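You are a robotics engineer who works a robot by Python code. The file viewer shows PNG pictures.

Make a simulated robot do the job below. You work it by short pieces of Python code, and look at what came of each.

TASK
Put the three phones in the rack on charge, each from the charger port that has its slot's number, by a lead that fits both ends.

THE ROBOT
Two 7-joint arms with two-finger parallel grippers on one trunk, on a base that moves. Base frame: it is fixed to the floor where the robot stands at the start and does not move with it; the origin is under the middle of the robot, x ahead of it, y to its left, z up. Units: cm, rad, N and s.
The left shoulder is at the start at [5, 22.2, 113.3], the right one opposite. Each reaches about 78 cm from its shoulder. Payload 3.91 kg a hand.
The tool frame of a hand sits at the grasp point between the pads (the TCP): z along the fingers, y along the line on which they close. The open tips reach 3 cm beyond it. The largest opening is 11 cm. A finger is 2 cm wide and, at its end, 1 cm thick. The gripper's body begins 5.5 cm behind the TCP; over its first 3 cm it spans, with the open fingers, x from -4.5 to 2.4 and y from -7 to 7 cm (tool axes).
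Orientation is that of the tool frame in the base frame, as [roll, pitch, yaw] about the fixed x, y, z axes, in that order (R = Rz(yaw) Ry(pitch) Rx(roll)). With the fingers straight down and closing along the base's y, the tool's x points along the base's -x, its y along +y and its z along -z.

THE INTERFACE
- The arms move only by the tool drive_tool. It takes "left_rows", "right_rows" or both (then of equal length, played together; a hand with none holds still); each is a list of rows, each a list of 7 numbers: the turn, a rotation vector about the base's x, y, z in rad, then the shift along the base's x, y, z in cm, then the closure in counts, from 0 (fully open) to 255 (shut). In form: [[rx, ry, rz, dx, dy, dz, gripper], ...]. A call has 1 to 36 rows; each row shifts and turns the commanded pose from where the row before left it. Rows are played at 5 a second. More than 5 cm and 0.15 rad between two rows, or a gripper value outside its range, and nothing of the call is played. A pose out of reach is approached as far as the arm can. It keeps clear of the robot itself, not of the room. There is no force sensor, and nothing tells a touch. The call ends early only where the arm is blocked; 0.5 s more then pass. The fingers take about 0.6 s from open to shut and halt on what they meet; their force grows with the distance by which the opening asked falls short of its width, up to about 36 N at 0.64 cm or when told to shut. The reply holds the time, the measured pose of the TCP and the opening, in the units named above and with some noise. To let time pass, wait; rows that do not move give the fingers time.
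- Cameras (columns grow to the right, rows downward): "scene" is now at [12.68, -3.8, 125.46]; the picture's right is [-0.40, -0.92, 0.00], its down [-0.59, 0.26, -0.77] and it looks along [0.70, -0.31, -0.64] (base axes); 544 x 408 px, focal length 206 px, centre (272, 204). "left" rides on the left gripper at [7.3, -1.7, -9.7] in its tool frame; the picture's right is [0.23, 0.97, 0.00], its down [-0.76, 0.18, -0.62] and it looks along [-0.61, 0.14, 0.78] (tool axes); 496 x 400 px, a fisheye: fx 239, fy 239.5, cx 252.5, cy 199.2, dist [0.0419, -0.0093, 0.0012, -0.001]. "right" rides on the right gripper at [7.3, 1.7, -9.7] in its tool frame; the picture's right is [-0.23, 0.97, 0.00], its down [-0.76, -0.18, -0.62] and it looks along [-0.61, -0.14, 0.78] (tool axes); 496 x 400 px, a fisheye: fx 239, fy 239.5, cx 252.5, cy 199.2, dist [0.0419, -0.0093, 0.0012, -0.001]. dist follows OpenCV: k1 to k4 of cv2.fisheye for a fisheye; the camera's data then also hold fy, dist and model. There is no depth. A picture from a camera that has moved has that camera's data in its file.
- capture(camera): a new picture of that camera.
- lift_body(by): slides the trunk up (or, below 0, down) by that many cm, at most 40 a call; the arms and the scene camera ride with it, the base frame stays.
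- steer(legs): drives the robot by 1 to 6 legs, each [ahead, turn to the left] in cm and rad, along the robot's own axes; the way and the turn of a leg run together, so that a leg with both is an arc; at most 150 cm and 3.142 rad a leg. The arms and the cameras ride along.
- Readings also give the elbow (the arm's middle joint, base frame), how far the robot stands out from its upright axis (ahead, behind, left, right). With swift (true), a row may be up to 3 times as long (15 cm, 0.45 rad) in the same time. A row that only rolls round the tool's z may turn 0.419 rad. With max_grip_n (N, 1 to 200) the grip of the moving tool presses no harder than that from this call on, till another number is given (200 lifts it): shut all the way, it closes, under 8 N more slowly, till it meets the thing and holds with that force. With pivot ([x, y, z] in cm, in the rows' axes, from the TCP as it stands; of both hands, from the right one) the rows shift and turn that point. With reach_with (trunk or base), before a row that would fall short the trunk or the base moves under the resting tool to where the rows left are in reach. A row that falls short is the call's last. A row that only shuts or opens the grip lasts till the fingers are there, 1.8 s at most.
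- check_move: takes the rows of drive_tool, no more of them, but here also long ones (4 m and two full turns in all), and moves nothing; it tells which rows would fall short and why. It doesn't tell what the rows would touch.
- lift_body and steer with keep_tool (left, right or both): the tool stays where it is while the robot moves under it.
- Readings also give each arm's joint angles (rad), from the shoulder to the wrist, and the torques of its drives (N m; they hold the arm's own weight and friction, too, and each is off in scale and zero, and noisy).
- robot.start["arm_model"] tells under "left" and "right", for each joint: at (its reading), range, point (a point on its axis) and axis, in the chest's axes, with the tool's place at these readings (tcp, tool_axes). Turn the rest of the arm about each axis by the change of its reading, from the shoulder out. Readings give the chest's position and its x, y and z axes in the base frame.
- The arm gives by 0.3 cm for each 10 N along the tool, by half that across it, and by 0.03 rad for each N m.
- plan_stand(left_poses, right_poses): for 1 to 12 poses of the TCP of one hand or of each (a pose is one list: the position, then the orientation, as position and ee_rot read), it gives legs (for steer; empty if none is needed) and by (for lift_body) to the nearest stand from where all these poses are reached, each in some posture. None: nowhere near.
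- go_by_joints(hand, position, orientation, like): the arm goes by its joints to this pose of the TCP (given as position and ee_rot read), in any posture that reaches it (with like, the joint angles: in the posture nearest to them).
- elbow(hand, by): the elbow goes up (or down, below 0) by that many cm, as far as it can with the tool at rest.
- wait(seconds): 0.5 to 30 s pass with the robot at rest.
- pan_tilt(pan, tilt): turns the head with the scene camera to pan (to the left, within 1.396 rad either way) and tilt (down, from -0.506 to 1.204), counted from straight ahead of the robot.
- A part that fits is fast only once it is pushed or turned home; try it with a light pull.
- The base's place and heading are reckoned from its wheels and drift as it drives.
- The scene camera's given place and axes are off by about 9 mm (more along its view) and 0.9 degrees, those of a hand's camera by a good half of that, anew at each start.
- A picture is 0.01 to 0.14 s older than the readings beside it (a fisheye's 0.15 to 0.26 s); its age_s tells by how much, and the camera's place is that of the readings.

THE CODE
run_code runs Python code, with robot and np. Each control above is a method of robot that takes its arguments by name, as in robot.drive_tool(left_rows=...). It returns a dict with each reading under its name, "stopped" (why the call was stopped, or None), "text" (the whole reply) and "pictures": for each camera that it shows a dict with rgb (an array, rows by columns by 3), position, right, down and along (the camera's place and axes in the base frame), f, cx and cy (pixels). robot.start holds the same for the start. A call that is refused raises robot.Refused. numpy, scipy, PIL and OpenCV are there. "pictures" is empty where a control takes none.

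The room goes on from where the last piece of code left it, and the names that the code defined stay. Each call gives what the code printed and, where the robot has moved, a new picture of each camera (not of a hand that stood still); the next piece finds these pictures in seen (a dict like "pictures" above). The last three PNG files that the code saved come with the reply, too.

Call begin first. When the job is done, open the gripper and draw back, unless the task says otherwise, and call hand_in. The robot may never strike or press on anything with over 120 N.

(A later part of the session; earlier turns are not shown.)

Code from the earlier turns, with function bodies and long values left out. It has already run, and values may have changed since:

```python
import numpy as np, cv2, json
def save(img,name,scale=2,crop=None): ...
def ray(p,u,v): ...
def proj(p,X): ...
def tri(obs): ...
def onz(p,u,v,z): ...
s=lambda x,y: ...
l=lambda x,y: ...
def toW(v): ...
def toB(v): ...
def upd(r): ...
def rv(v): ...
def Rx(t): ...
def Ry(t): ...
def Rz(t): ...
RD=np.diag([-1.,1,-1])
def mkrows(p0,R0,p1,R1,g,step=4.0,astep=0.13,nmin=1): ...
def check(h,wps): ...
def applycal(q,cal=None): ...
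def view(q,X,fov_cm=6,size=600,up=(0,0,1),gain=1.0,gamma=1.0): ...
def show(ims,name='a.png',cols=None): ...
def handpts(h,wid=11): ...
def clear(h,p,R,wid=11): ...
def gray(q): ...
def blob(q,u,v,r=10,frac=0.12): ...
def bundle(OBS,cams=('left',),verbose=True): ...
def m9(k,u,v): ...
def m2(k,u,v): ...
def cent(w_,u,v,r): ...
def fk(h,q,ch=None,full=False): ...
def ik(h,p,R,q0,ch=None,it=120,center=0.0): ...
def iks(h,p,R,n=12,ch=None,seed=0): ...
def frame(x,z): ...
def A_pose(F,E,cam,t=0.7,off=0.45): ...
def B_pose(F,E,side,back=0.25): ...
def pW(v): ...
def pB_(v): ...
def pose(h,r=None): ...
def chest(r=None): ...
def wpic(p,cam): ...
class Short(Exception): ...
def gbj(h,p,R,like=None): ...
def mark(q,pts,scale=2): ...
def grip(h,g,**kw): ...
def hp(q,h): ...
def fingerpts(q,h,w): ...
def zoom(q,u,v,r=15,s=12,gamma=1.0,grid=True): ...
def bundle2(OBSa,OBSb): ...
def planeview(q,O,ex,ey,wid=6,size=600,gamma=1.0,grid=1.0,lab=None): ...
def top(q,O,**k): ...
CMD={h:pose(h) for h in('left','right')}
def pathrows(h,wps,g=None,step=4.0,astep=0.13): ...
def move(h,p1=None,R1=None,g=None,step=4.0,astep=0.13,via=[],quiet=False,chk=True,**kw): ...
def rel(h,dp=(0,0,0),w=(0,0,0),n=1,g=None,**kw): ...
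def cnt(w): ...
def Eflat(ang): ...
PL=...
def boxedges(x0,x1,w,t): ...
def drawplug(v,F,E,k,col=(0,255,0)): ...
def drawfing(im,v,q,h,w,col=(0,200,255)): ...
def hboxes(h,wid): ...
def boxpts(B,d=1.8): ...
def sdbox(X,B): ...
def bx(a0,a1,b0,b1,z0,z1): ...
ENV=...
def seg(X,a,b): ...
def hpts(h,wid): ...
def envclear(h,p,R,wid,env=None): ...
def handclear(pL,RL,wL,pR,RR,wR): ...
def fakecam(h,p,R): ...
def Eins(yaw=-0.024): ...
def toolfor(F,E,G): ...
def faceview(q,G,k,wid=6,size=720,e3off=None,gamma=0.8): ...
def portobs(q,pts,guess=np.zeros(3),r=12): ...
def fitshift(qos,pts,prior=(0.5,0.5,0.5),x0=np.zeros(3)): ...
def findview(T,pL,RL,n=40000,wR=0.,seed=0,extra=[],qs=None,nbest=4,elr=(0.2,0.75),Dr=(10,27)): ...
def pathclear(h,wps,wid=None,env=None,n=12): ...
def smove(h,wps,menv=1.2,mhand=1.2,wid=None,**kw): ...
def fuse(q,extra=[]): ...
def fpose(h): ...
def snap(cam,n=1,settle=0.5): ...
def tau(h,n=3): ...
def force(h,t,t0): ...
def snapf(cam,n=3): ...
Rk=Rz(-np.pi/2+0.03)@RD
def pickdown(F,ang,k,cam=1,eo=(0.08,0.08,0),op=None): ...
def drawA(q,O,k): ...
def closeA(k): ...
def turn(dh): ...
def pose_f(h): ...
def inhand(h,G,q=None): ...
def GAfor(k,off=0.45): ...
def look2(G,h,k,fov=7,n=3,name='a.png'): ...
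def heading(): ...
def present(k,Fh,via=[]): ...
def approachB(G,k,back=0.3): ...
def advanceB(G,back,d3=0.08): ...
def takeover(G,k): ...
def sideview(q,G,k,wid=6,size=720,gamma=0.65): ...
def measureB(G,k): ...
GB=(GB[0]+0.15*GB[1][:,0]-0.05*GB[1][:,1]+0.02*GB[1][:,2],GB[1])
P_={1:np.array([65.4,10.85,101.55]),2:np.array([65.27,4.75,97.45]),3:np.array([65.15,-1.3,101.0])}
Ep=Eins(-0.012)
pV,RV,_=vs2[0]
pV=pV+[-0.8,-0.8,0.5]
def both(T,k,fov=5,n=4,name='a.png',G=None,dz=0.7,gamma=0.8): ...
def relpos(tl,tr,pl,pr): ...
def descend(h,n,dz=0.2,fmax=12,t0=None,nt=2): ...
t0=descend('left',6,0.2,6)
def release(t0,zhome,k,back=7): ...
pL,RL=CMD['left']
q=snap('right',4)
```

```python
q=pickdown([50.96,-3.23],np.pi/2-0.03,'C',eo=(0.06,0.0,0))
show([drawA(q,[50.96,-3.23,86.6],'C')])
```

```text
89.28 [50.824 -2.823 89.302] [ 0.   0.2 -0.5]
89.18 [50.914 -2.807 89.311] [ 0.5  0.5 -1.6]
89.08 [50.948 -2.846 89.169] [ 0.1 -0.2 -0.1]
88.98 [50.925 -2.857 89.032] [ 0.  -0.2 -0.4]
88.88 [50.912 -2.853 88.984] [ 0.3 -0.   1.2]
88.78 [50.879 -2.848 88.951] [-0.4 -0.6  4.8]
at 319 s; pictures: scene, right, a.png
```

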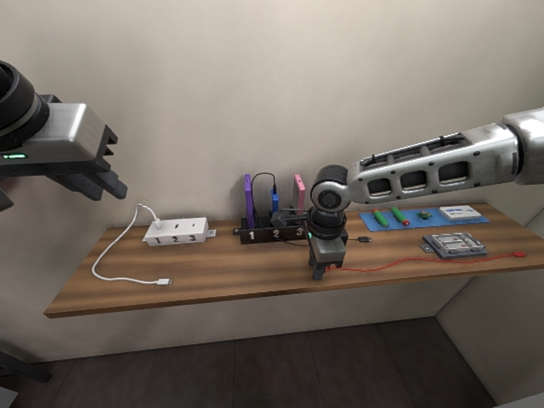

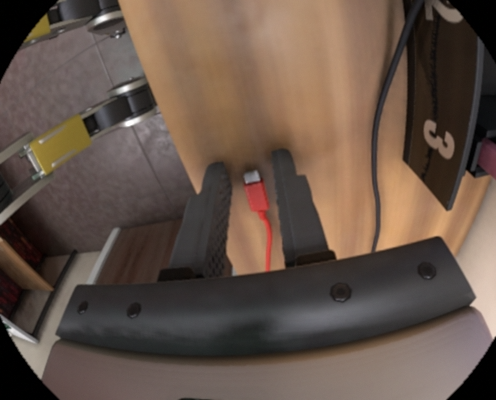

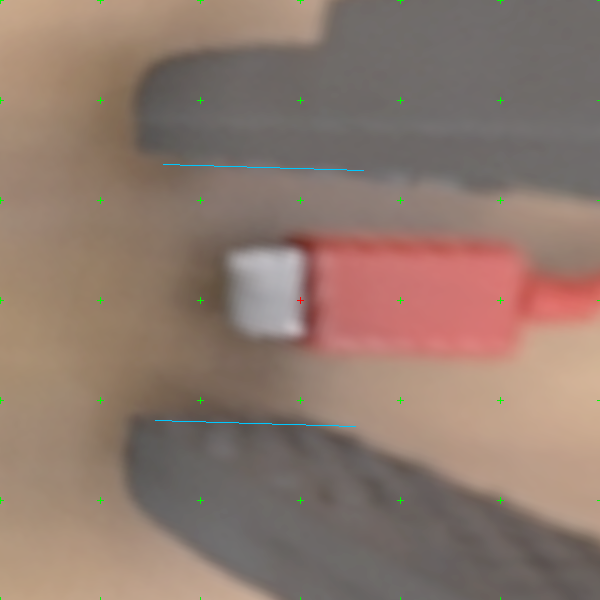

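```python
rel('right',(0,-0.05,0.03))
closeA('C')
move('right',CMD['right'][0]+[0,0,6],step=1.5)
GA=GAfor('C',0.5)
present('C',[50,5,104],via=[(np.array([49,-2,103]),RD)])
approachB(GA,'C',0.3)
ql,qr=look2(GA,'right','C')
```

```text
width 1.12 [50.868 -2.981 89.035]
right at [50.937 -2.813 95.14 ] err [0.023 0.017 0.16 ] aerr [ 0.001 -0.001  0.   ] w 1.12 q [ 2.01  0.51 -2.09  1.82  1.88 -1.21  2.66]
right at [ 48.605   3.406 105.79 ] err [-0.024  0.022 -0.027] aerr [-0.003  0.002 -0.002] w 1.12 q [ 1.93  0.84 -1.69  2.23  1.52 -0.92  0.52]
left at [ 49.604  11.062 107.98 ] err [-0.132 -0.18   0.143] aerr [ 0.004 -0.001 -0.003] w 2.57 q [ 2.11  0.9  -2.06  2.22  1.99 -0.25  0.84]
at 332 s; pictures: scene, right, left, a.png
```

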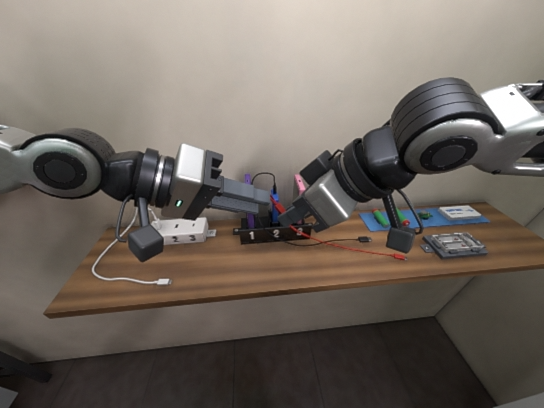

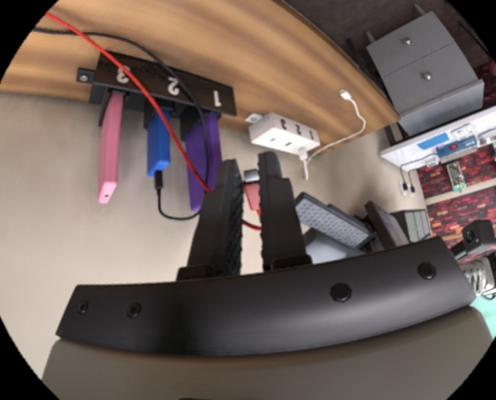

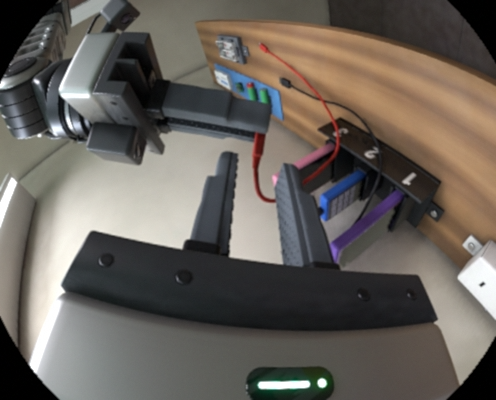

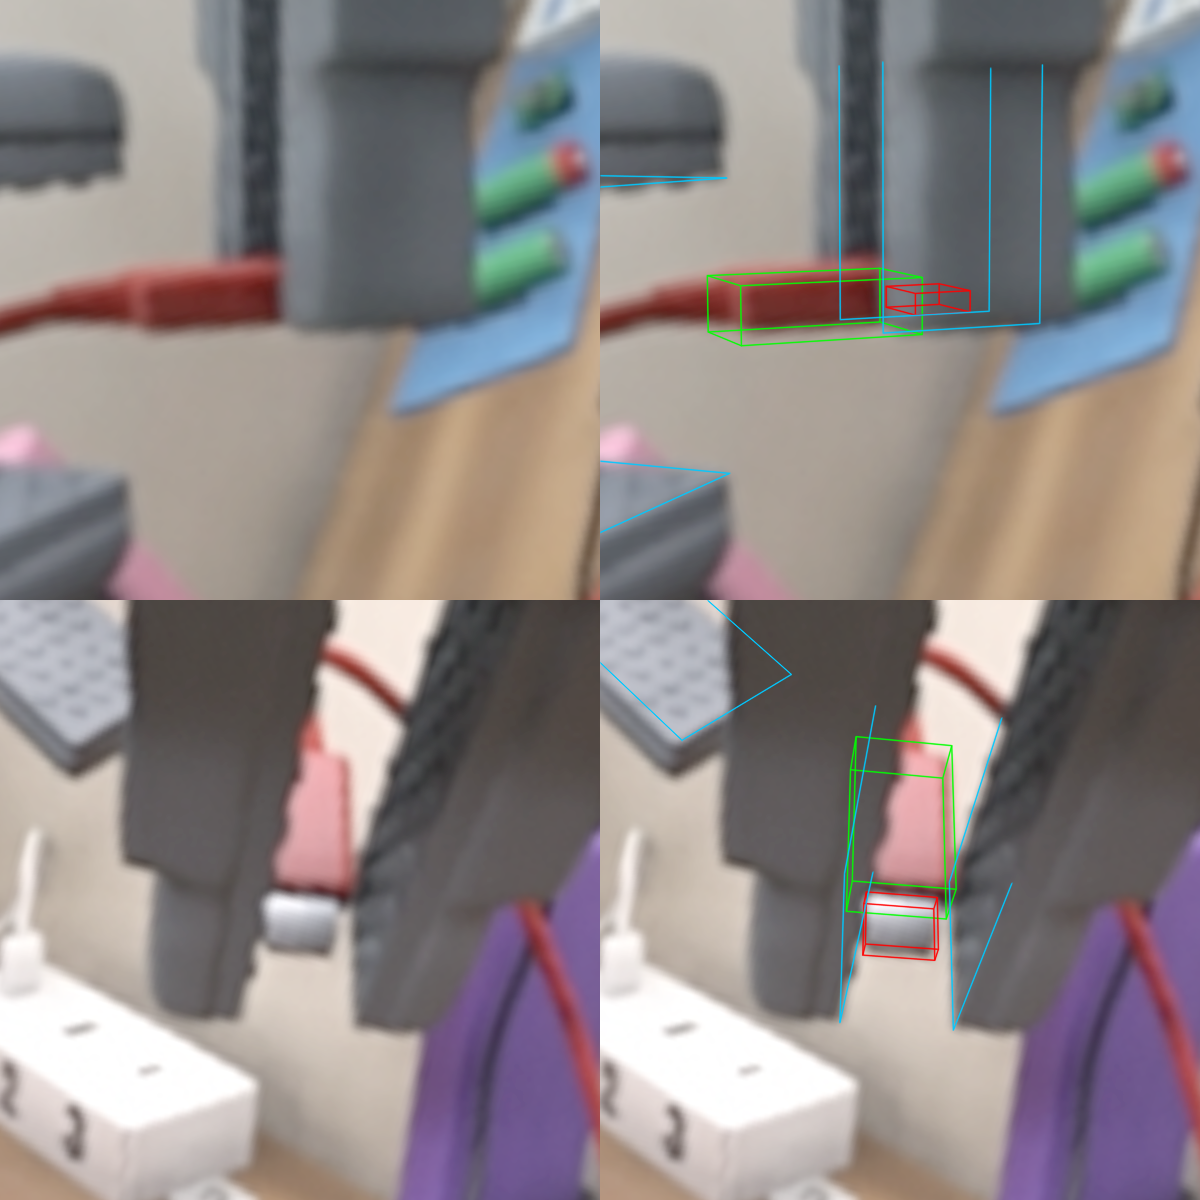

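```python
PL['C'].update(L=2.05,w=1.17)
advanceB(GA,0.33,0.13)
look2(GA,'right','C',name='b.png')
GB=takeover(GA,'C'); ql,qr=measureB(GB,'C')
```

```text
corner in plug frame [-0.326 -0.154  0.006]
widths 0.57 1.12
[1.123 0.    3.369] 0.57
at 339 s; pictures: scene, right, left, b.png, a.png
```

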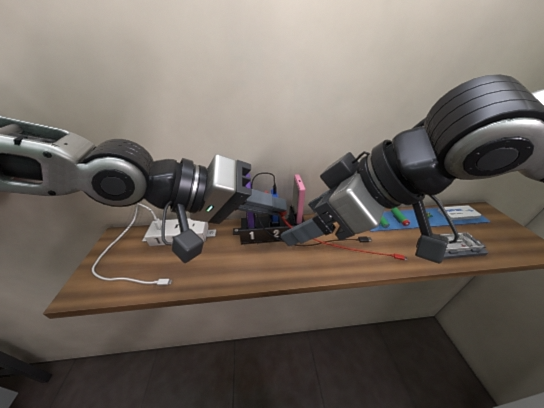

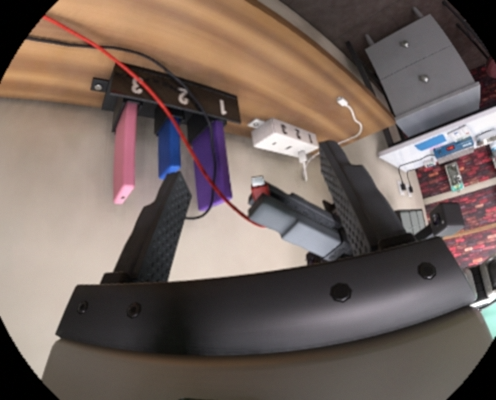

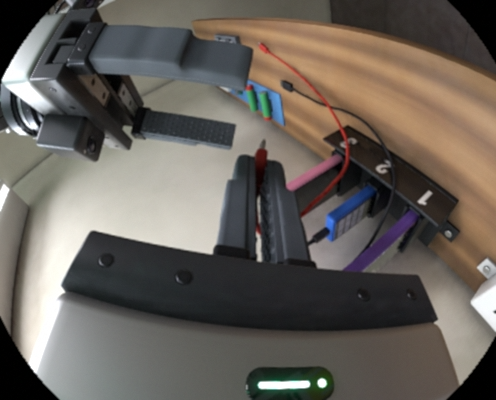

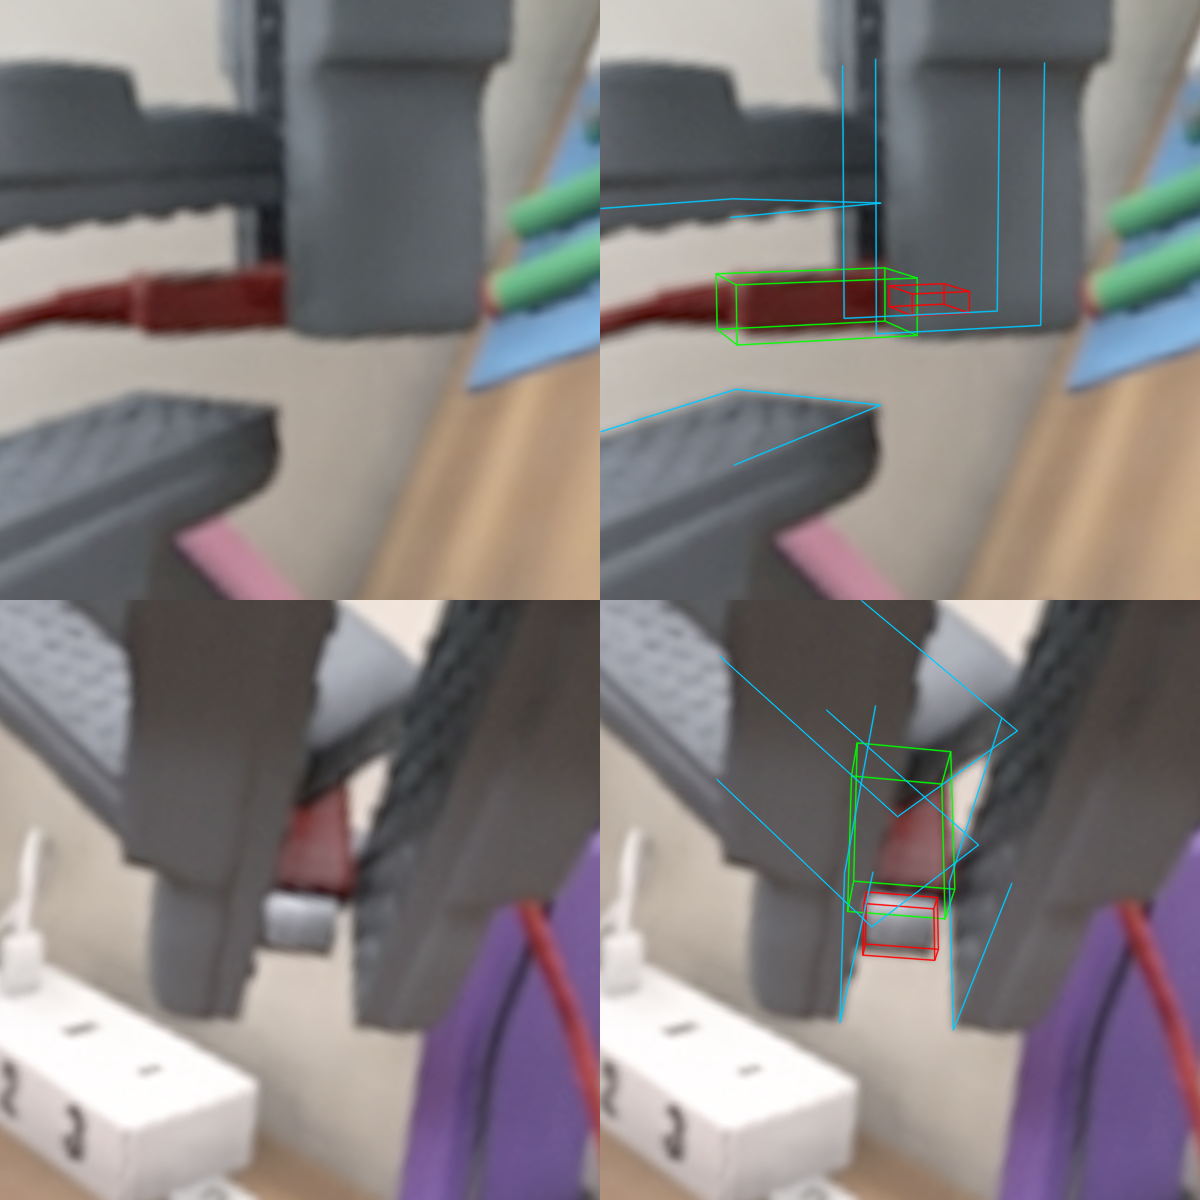

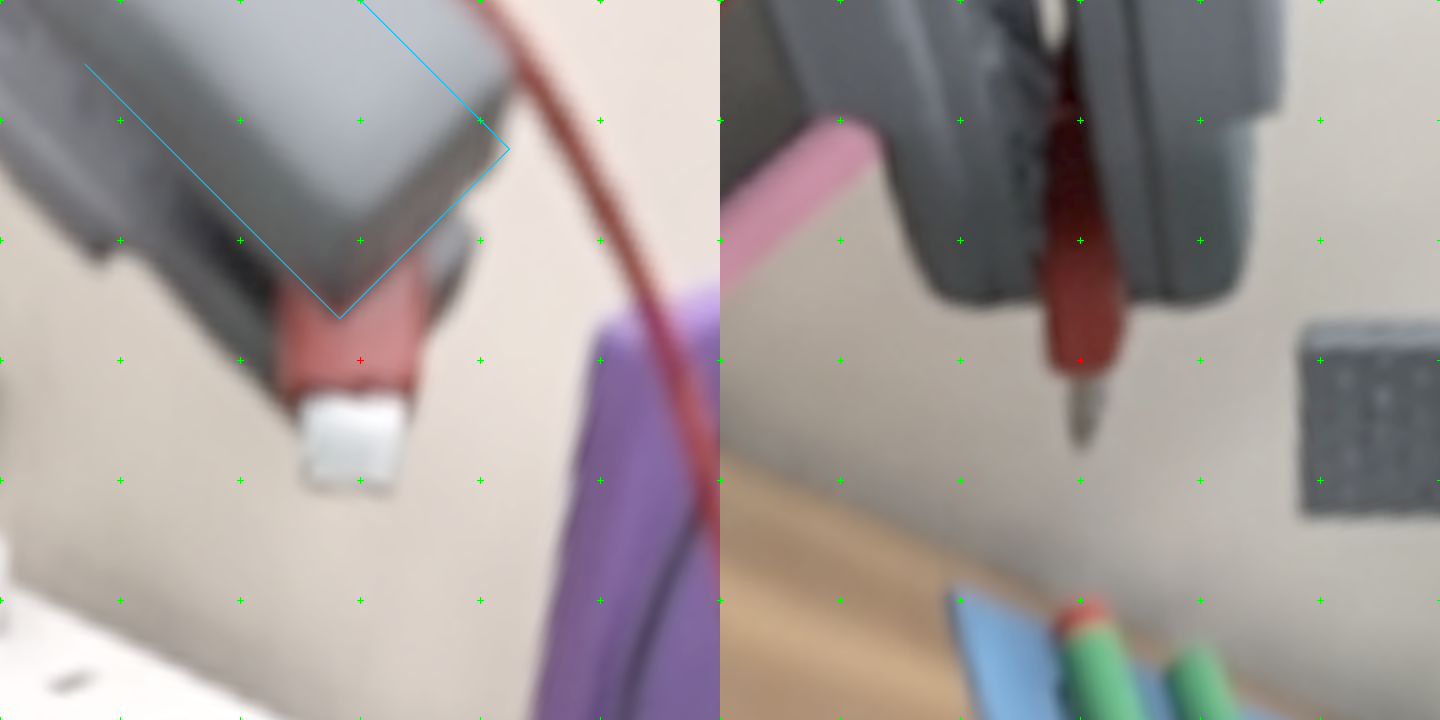

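```python
GB=(GB[0]+0.05*GB[1][:,0]+0.01*GB[1][:,2],GB[1])
P_[3]=np.array([65.3,-1.35,101.2])
pA,RA=CMD['right']
move('right',pA-3*RA[:,2]+3*RA[:,0],step=2.0,quiet=True)
smove('right',[([52,-20,108],Rz(0.7)@Ry(-0.4)@RD)])
smove('left',[toolfor([56,0,107],Ep,GB),toolfor(P_[3]+[0,0,5],Ep,GB)],step=2,wid=0.6)
q1=snap('left',3)
pL,RL=toolfor(P_[3]+[0,0,1.0],Ep,GB); print(envclear('left',pL,RL,0.6))
show([mark(q1,list(P_.values()),2)])
vs2=findview(P_[3],pL,RL,wR=11.,nbest=5,elr=(0.25,0.6)); vs=findview(P_[3],pL,RL,wR=0.,nbest=5,elr=(0.25,0.6))
```

```text
right at [ 52.061 -20.237 107.97 ] err [ 0.061 -0.237 -0.03 ] aerr [ 0.001  0.004 -0.   ] w 7.94 q [ 2.01  1.18 -1.7   1.83  1.86 -1.4  -0.14]
left at [ 63.652  -1.422 109.46 ] err [-0.06  -0.101  0.033] aerr [ 0.003  0.003 -0.   ] w 0.57 q [ 1.88 -0.07 -1.64  1.28  1.12 -1.48  1.48]
1.3627892910206398
score 20.4 az 1.00 el 0.34 D 16.9 uv 431 131 [ 63.61  -12.859  97.917] z [ 0.034  0.507 -0.861] x [-0.983  0.174  0.063] [ 1.42  0.66 -1.24  1.11  1.85 -1.52  0.53]
score 20.5 az 0.97 el 0.33 D 16.6 uv 434 115 [ 64.907 -13.433  98.89 ] z [ 0.2    0.421 -0.885] x [-0.973  0.188 -0.13 ] [ 1.43  0.71 -1.25  1.25  1.72 -1.39  0.56]
score 20.5 az 1.03 el 0.35 D 17.3 uv 301 58 [ 66.793 -11.68  102.724] z [ 0.378  0.762 -0.526] x [-0.926  0.304 -0.224] [ 1.07  0.67 -0.68  1.26  1.78 -1.27  0.42]
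score 21.0 az 0.86 el 0.28 D 15.4 uv 400 79 [ 64.965 -12.117  98.811] z [ 0.375  0.523 -0.766] x [-0.899  0.407 -0.162] [ 1.25  0.8  -1.08  1.43  1.66 -1.18  0.78]
score 21.0 az 0.89 el 0.34 D 16.1 uv 180 122 [ 65.805  -7.971 104.765] z [0.418 0.908 0.028] x [-0.907  0.416  0.065] [ 0.71  0.35 -0.1   1.33  1.81 -1.25  0.53]
score 17.3 az 1.51 el 0.31 D 16.8 uv 201 40 [ 57.615  -8.947 102.401] z [ 0.054  0.878 -0.476] x [0.987 0.026 0.161] [ 0.87  0.62 -0.42  1.44  1.86 -1.61 -2.78]
score 17.9 az 1.53 el 0.26 D 17.1 uv 208 75 [ 59.102  -8.575 102.001] z [ 0.183  0.888 -0.422] x [ 0.974 -0.105  0.201] [ 0.79  0.59 -0.33  1.49  1.78 -1.5  -2.75]
score 19.3 az 0.97 el 0.31 D 15.5 uv 229 84 [ 66.872  -8.734 102.913] z [ 0.395  0.898 -0.194] x [-0.918  0.395 -0.039] [ 0.83  0.46 -0.29  1.25  1.78 -1.27  0.47]
score 19.6 az 1.48 el 0.29 D 18.9 uv 113 54 [ 56.032 -11.638 102.971] z [-0.101  0.705 -0.702] x [ 0.981 -0.047 -0.189] [ 1.22  0.79 -0.9   1.37  2.01 -1.68 -2.49]
score 20.3 az 0.96 el 0.33 D 16.3 uv 161 115 [ 66.588  -9.103 104.512] z [0.476 0.871 0.122] x [-0.87   0.445  0.214] [ 0.67  0.29 -0.01  1.31  1.81 -1.22  0.61]
at 346 s; pictures: scene, right, left, a.png
```

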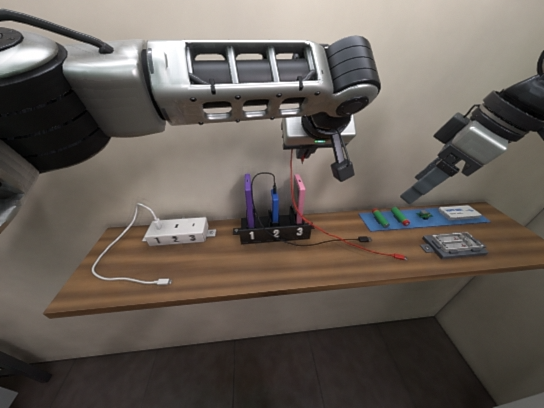

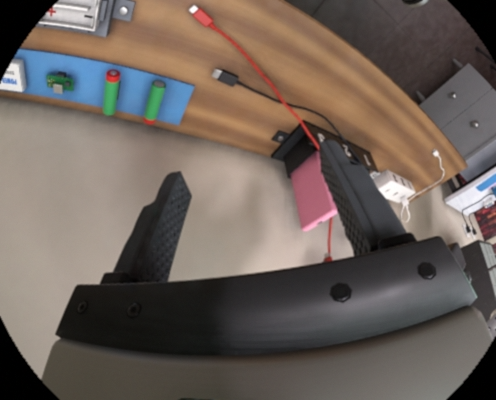

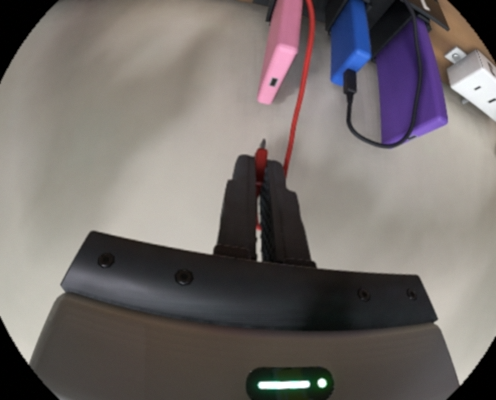

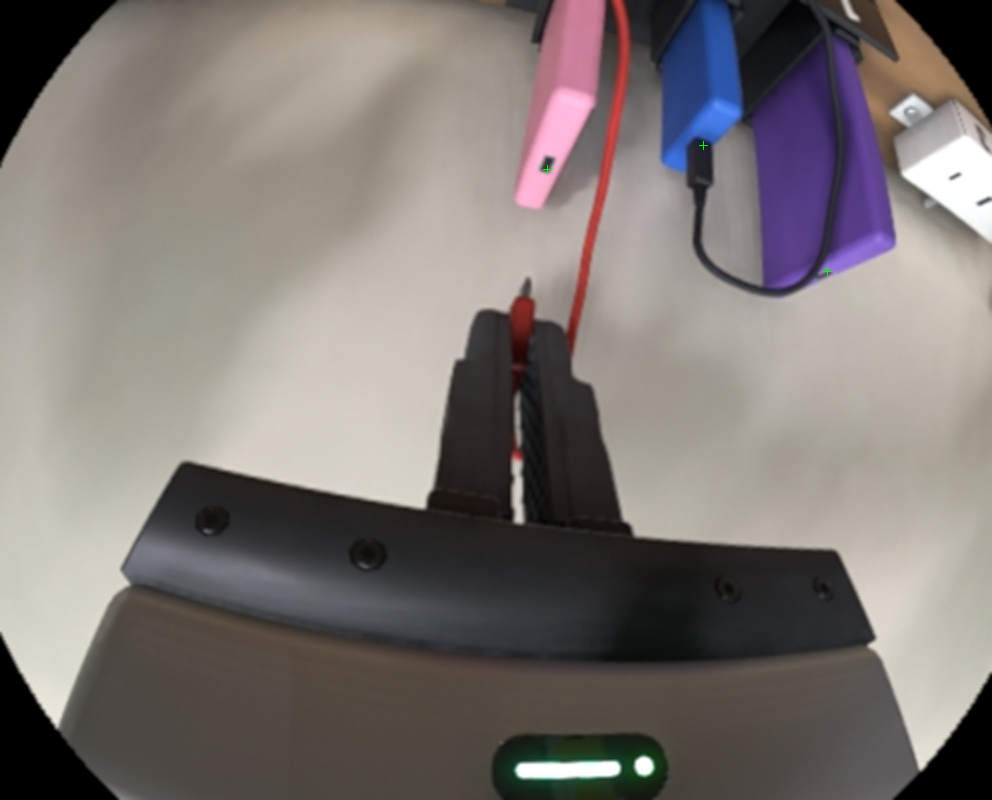

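```python
pV,RV,_=vs2[2]; pV=pV+[-0.8,-0.6,0.8]
wps=[(pV+[-7,-6,3],RV),(pV,RV)]
print(pathclear('right',wps,11))
smove('right',wps,wid=11,g=0,step=2.5)
pL,RL=toolfor(P_[3]+[-0.1,0.1,2.0],Ep,GB)
smove('left',[(pL,RL)],step=1.0)
ql,qr=both(P_[3],'C',fov=5,dz=0.9)
show([top(q1,P_[3]-[0.2,0,0],wid=9),top(qr,P_[3]-[0.2,0,0],wid=9)],'b.png')
```

```text
(np.float64(2.82), np.float64(2.36))
right at [ 65.939 -12.21  103.65 ] err [-0.054  0.07   0.126] aerr [-0.002  0.002  0.001] w 11.0 q [ 1.62  0.88 -1.64  1.3   2.48 -0.92  0.19]
left at [ 63.405  -1.34  106.43 ] err [-0.208 -0.119  0.003] aerr [0.002 0.002 0.002] w 0.57 q [ 1.84 -0.06 -1.69  1.32  1.08 -1.45  1.53]
F [ 64.978  -1.346 103.21 ] tip [ 64.975  -1.346 102.51 ] e1 [-0.003  0.    -1.   ] e2 [ 1.    -0.012 -0.003]
at 351 s; pictures: scene, right, left, a.png, b.png
```

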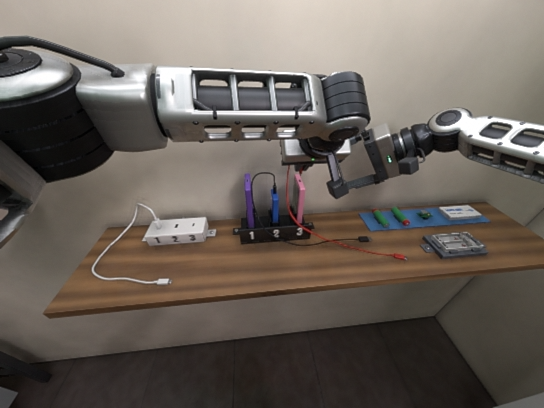

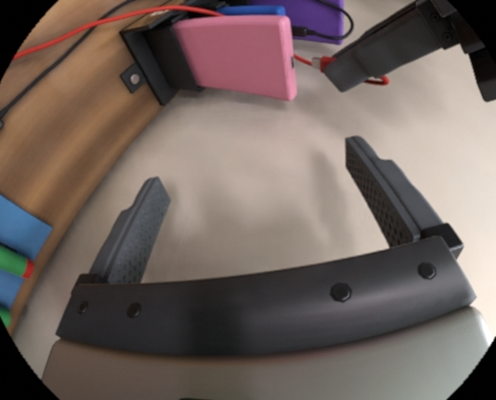

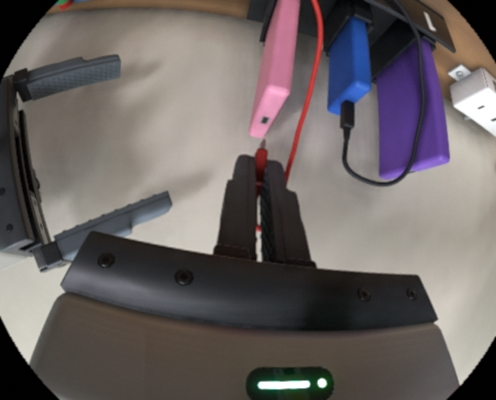

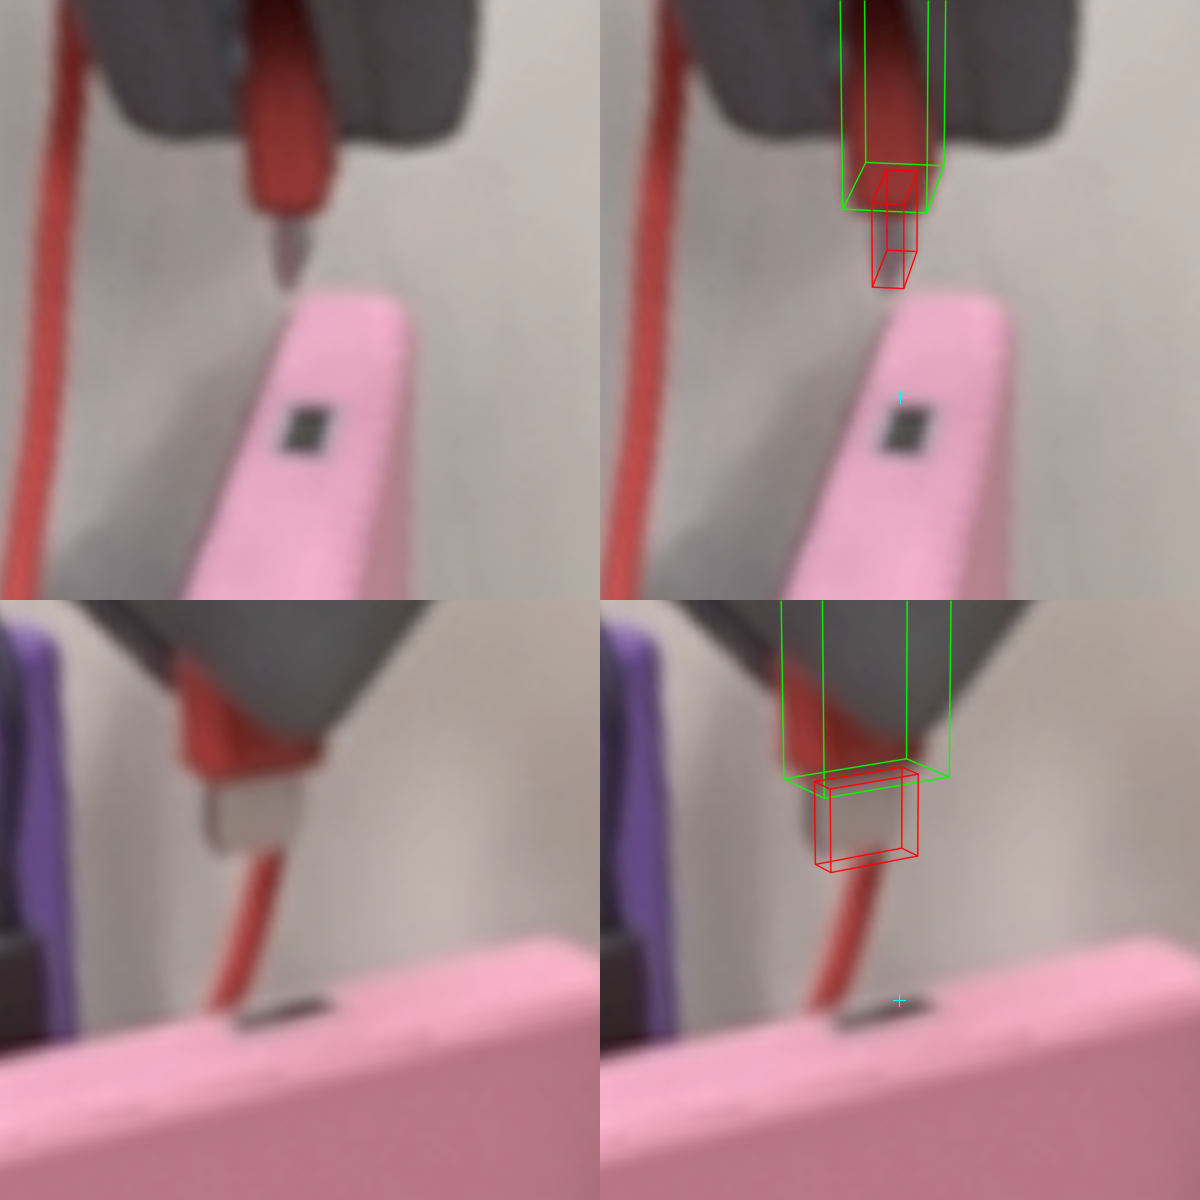

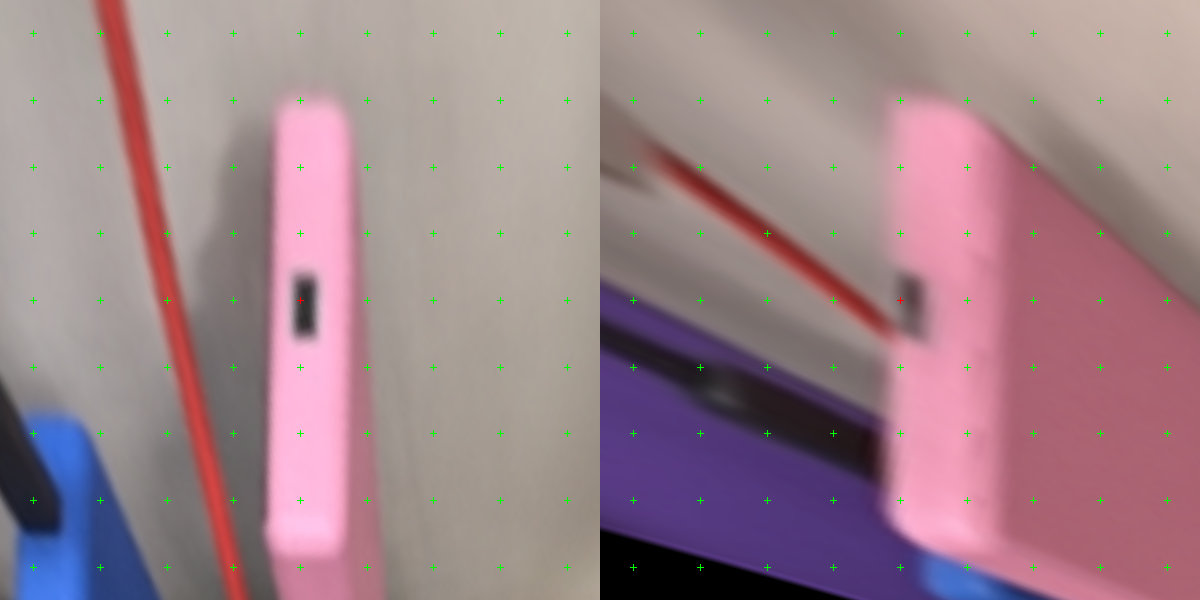

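```python
d,T=relpos((294.5,271),(254,848),(306,430),(282,1015))
P_[3]=T
rel('left',d+[0,0,0.3],n=4)
ql,qr=both(P_[3],'C',fov=4,dz=0.5)
```

```text
tip (array([ 64.837,  -1.358, 102.591]), [0.05, 0.05]) port (array([ 65.053,  -1.425, 101.085]), [0.06, 0.06]) port-tip [ 0.216 -0.067 -1.506]
F [ 65.326  -1.348 102.062] tip [ 65.324  -1.347 101.362] e1 [-0.003  0.001 -1.   ] e2 [ 1.    -0.012 -0.003]
at 353 s; pictures: scene, left, a.png
```

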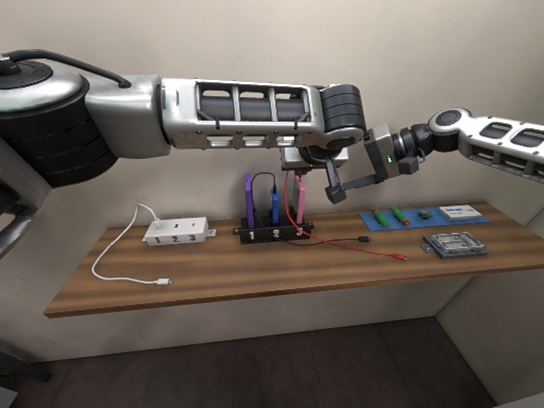

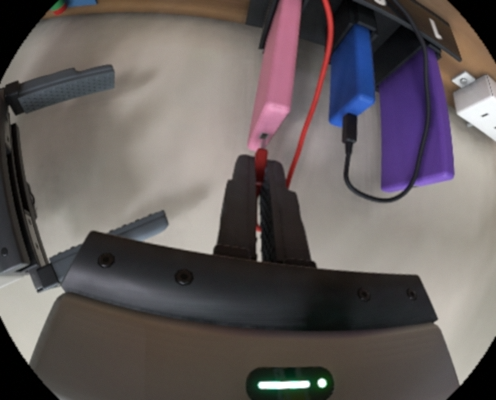

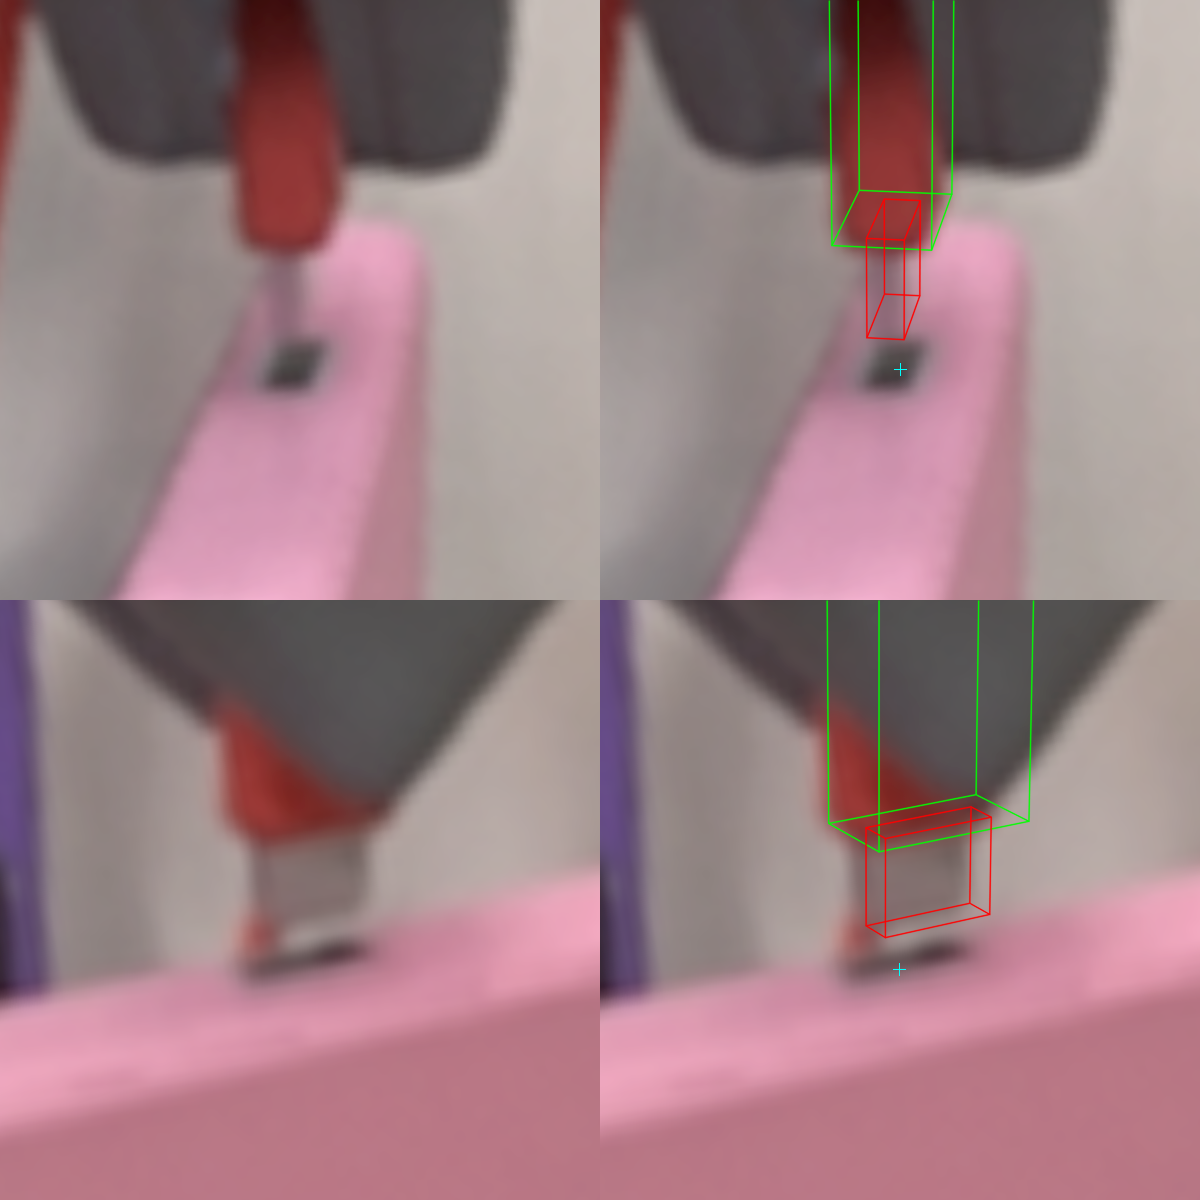

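```python
rel('left',(-0.03,-0.015,0))
t0=descend('left',4,0.2,6)
rel('left',(-0.05,0,0))
ql,qr=both(P_[3],'C',fov=4,dz=0.5)
```

```text
cmd z 105.02 meas [ 63.687  -1.359 105.086] F_z 101.86 force [-0.4  0.2  1.1]
cmd z 104.82 meas [ 63.716  -1.385 105.001] F_z 101.77 force [-0.1  0.1  2.6]
cmd z 104.62 meas [ 63.637  -1.266 104.84 ] F_z 101.62 force [ 1.1 -0.4  4.8]
cmd z 104.42 meas [ 63.597  -1.301 104.691] F_z 101.47 force [-0.2  0.   6.5]
F [ 65.236  -1.28  101.496] tip [ 65.241  -1.28  100.796] e1 [ 0.007 -0.    -1.   ] e2 [ 1.    -0.01   0.007]
at 359 s; pictures: scene, left, a.png
```

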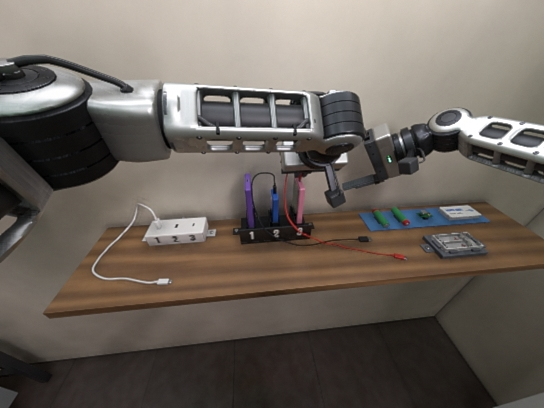

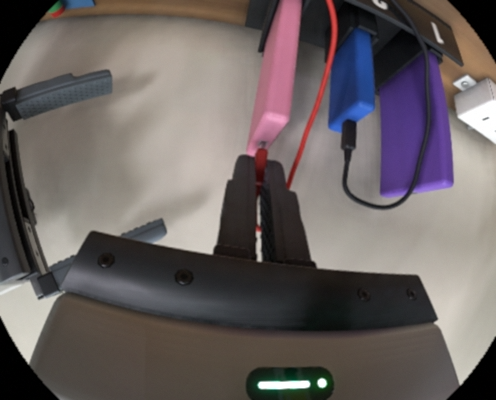

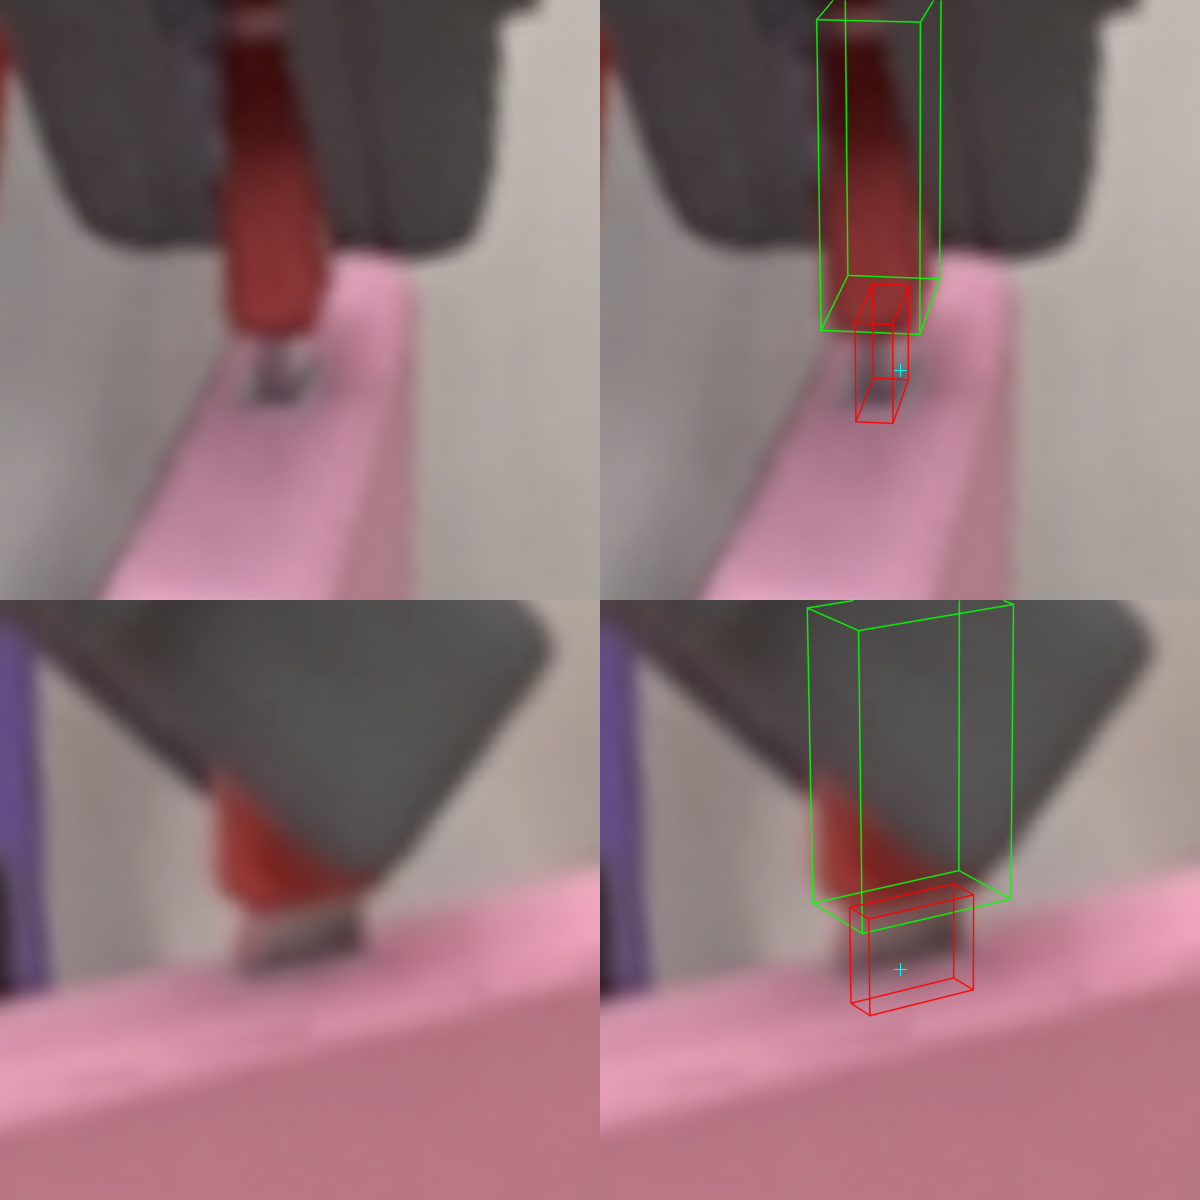

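```python
descend('left',7,0.2,14,t0)
ql,qr=both(P_[3],'C',fov=4,dz=0.5)
```

```text
cmd z 104.22 meas [ 63.698  -1.325 104.683] F_z 101.47 force [ 0.  -0.2  7.7]
cmd z 104.02 meas [ 63.595  -1.286 104.583] F_z 101.37 force [0.1 0.  9.4]
cmd z 103.82 meas [ 63.639  -1.273 104.281] F_z 101.06 force [ 0.2 -0.1  7.8]
cmd z 103.62 meas [ 63.626  -1.285 104.307] F_z 101.10 force [-0.2  0.1  9.8]
cmd z 103.42 meas [ 63.563  -1.304 104.296] F_z 101.10 force [ 1.8 -0.5 12.8]
cmd z 103.22 meas [ 63.55   -1.352 104.225] F_z 101.03 force [ 0.3  0.1 15.8]
F [ 65.243  -1.335 101.069] tip [ 65.255  -1.337 100.369] e1 [ 0.018 -0.004 -1.   ] e2 [ 1.    -0.009  0.018]
at 365 s; pictures: scene, left, a.png
```

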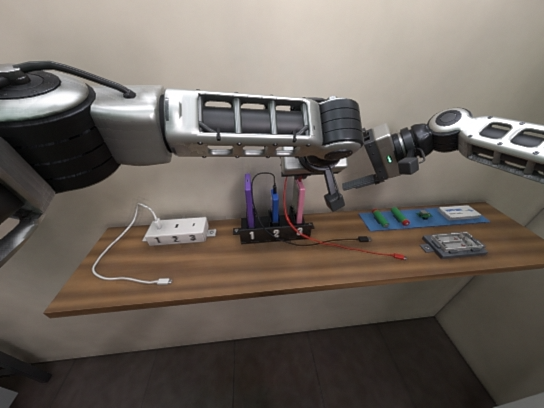

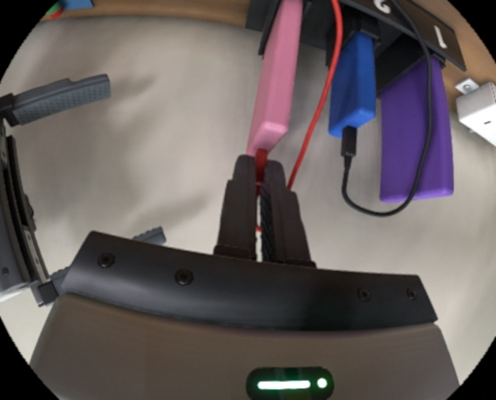

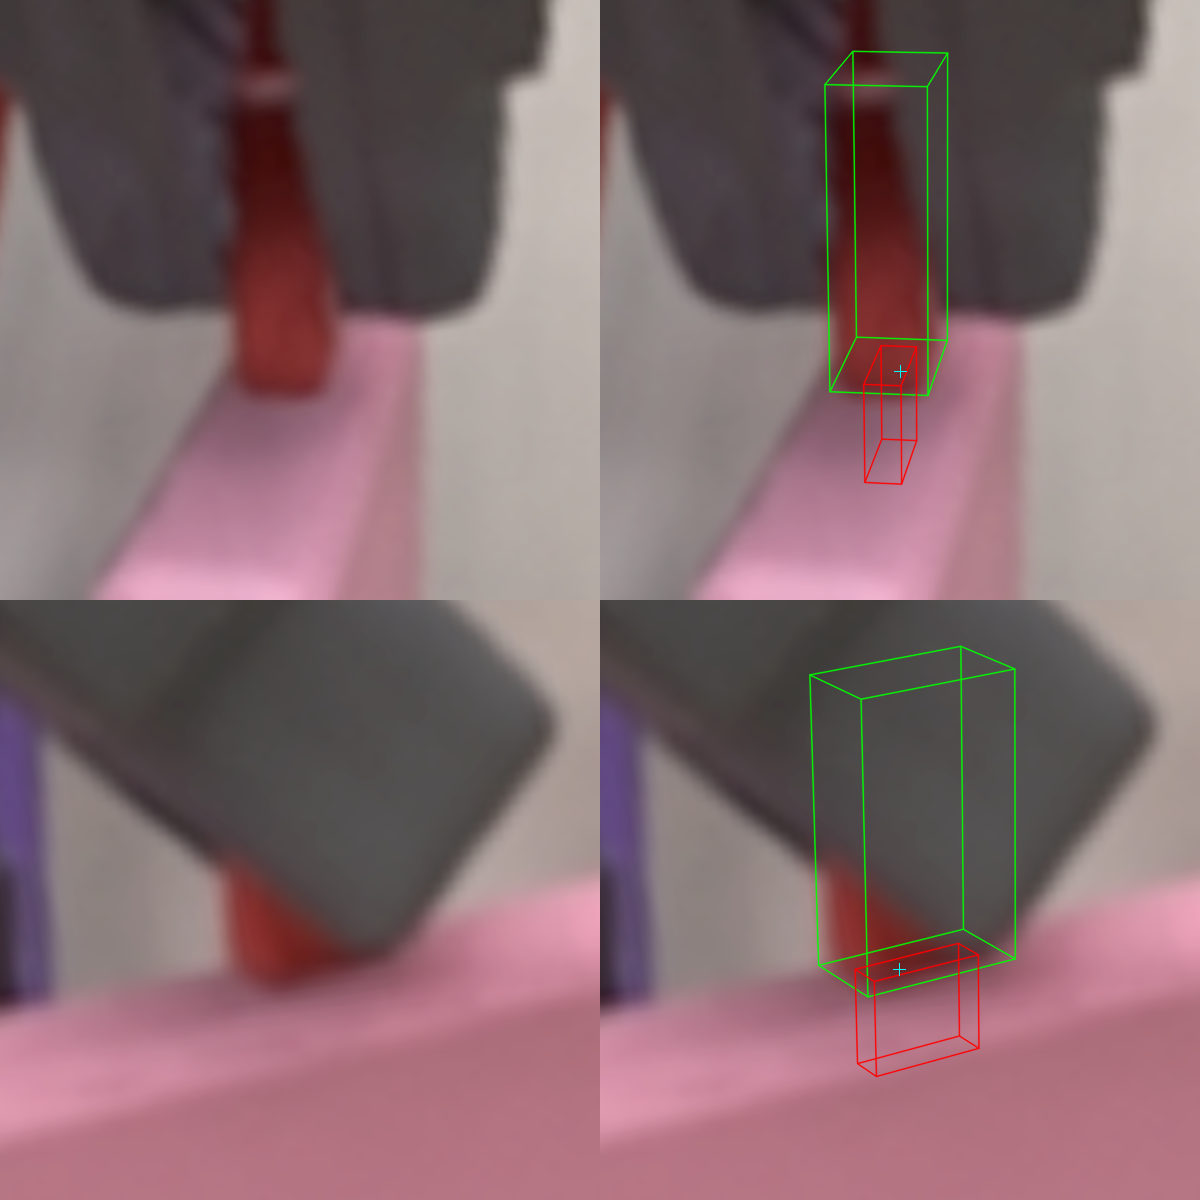

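```python
release(t0,104.33,'C')
ql,qr=both(P_[3],'C',G=(GB[0]+[0,0,7],GB[1]))
ENV.append(bx(63.5,67.5,-2,3,101,110))   # red plug and its loop
pL,RL=CMD['left']
move('left',[50,30,112],Ry(-0.5)@RD,via=[(pL+[-6,4,3],RL)])
smove('right',[(pV+[-6,-10,2],RV),([52,-24,102],RD)],menv=1.0)
q=snap('right',3)
show([planeview(q,[55,-20,86.5],[0,-1,0],[1,0,0],30,1200,0.8,5.0)[250:950]],'b.png')
```

```text
force [ 1.144 -0.163  3.834] [ 63.67   -1.298 104.317]
left at [ 58.6    -1.056 108.97 ] err [-0.239  0.187 -0.06 ] aerr [0.001 0.004 0.001] w 2.19 q [ 1.9  -0.05 -1.63  1.48  1.12 -1.56  1.63]
F [ 65.205  -1.139 100.757] tip [ 65.202  -1.138 100.057] e1 [-0.005  0.002 -1.   ] e2 [ 1.    -0.01  -0.005]
left at [ 49.954  29.92  112.06 ] err [-0.046 -0.08   0.06 ] aerr [-0.001 -0.002 -0.007] w 2.19 q [ 1.97  1.04 -1.4   2.27  1.57 -1.71  1.31]
right at [ 52.214 -24.035 102.18 ] err [ 0.214 -0.035  0.18 ] aerr [-0.002 -0.001 -0.002] w 11.0 q [ 1.97  1.02 -1.87  1.66  1.78 -1.6   0.5 ]
at 375 s; pictures: scene, right, left, a.png, b.png
```

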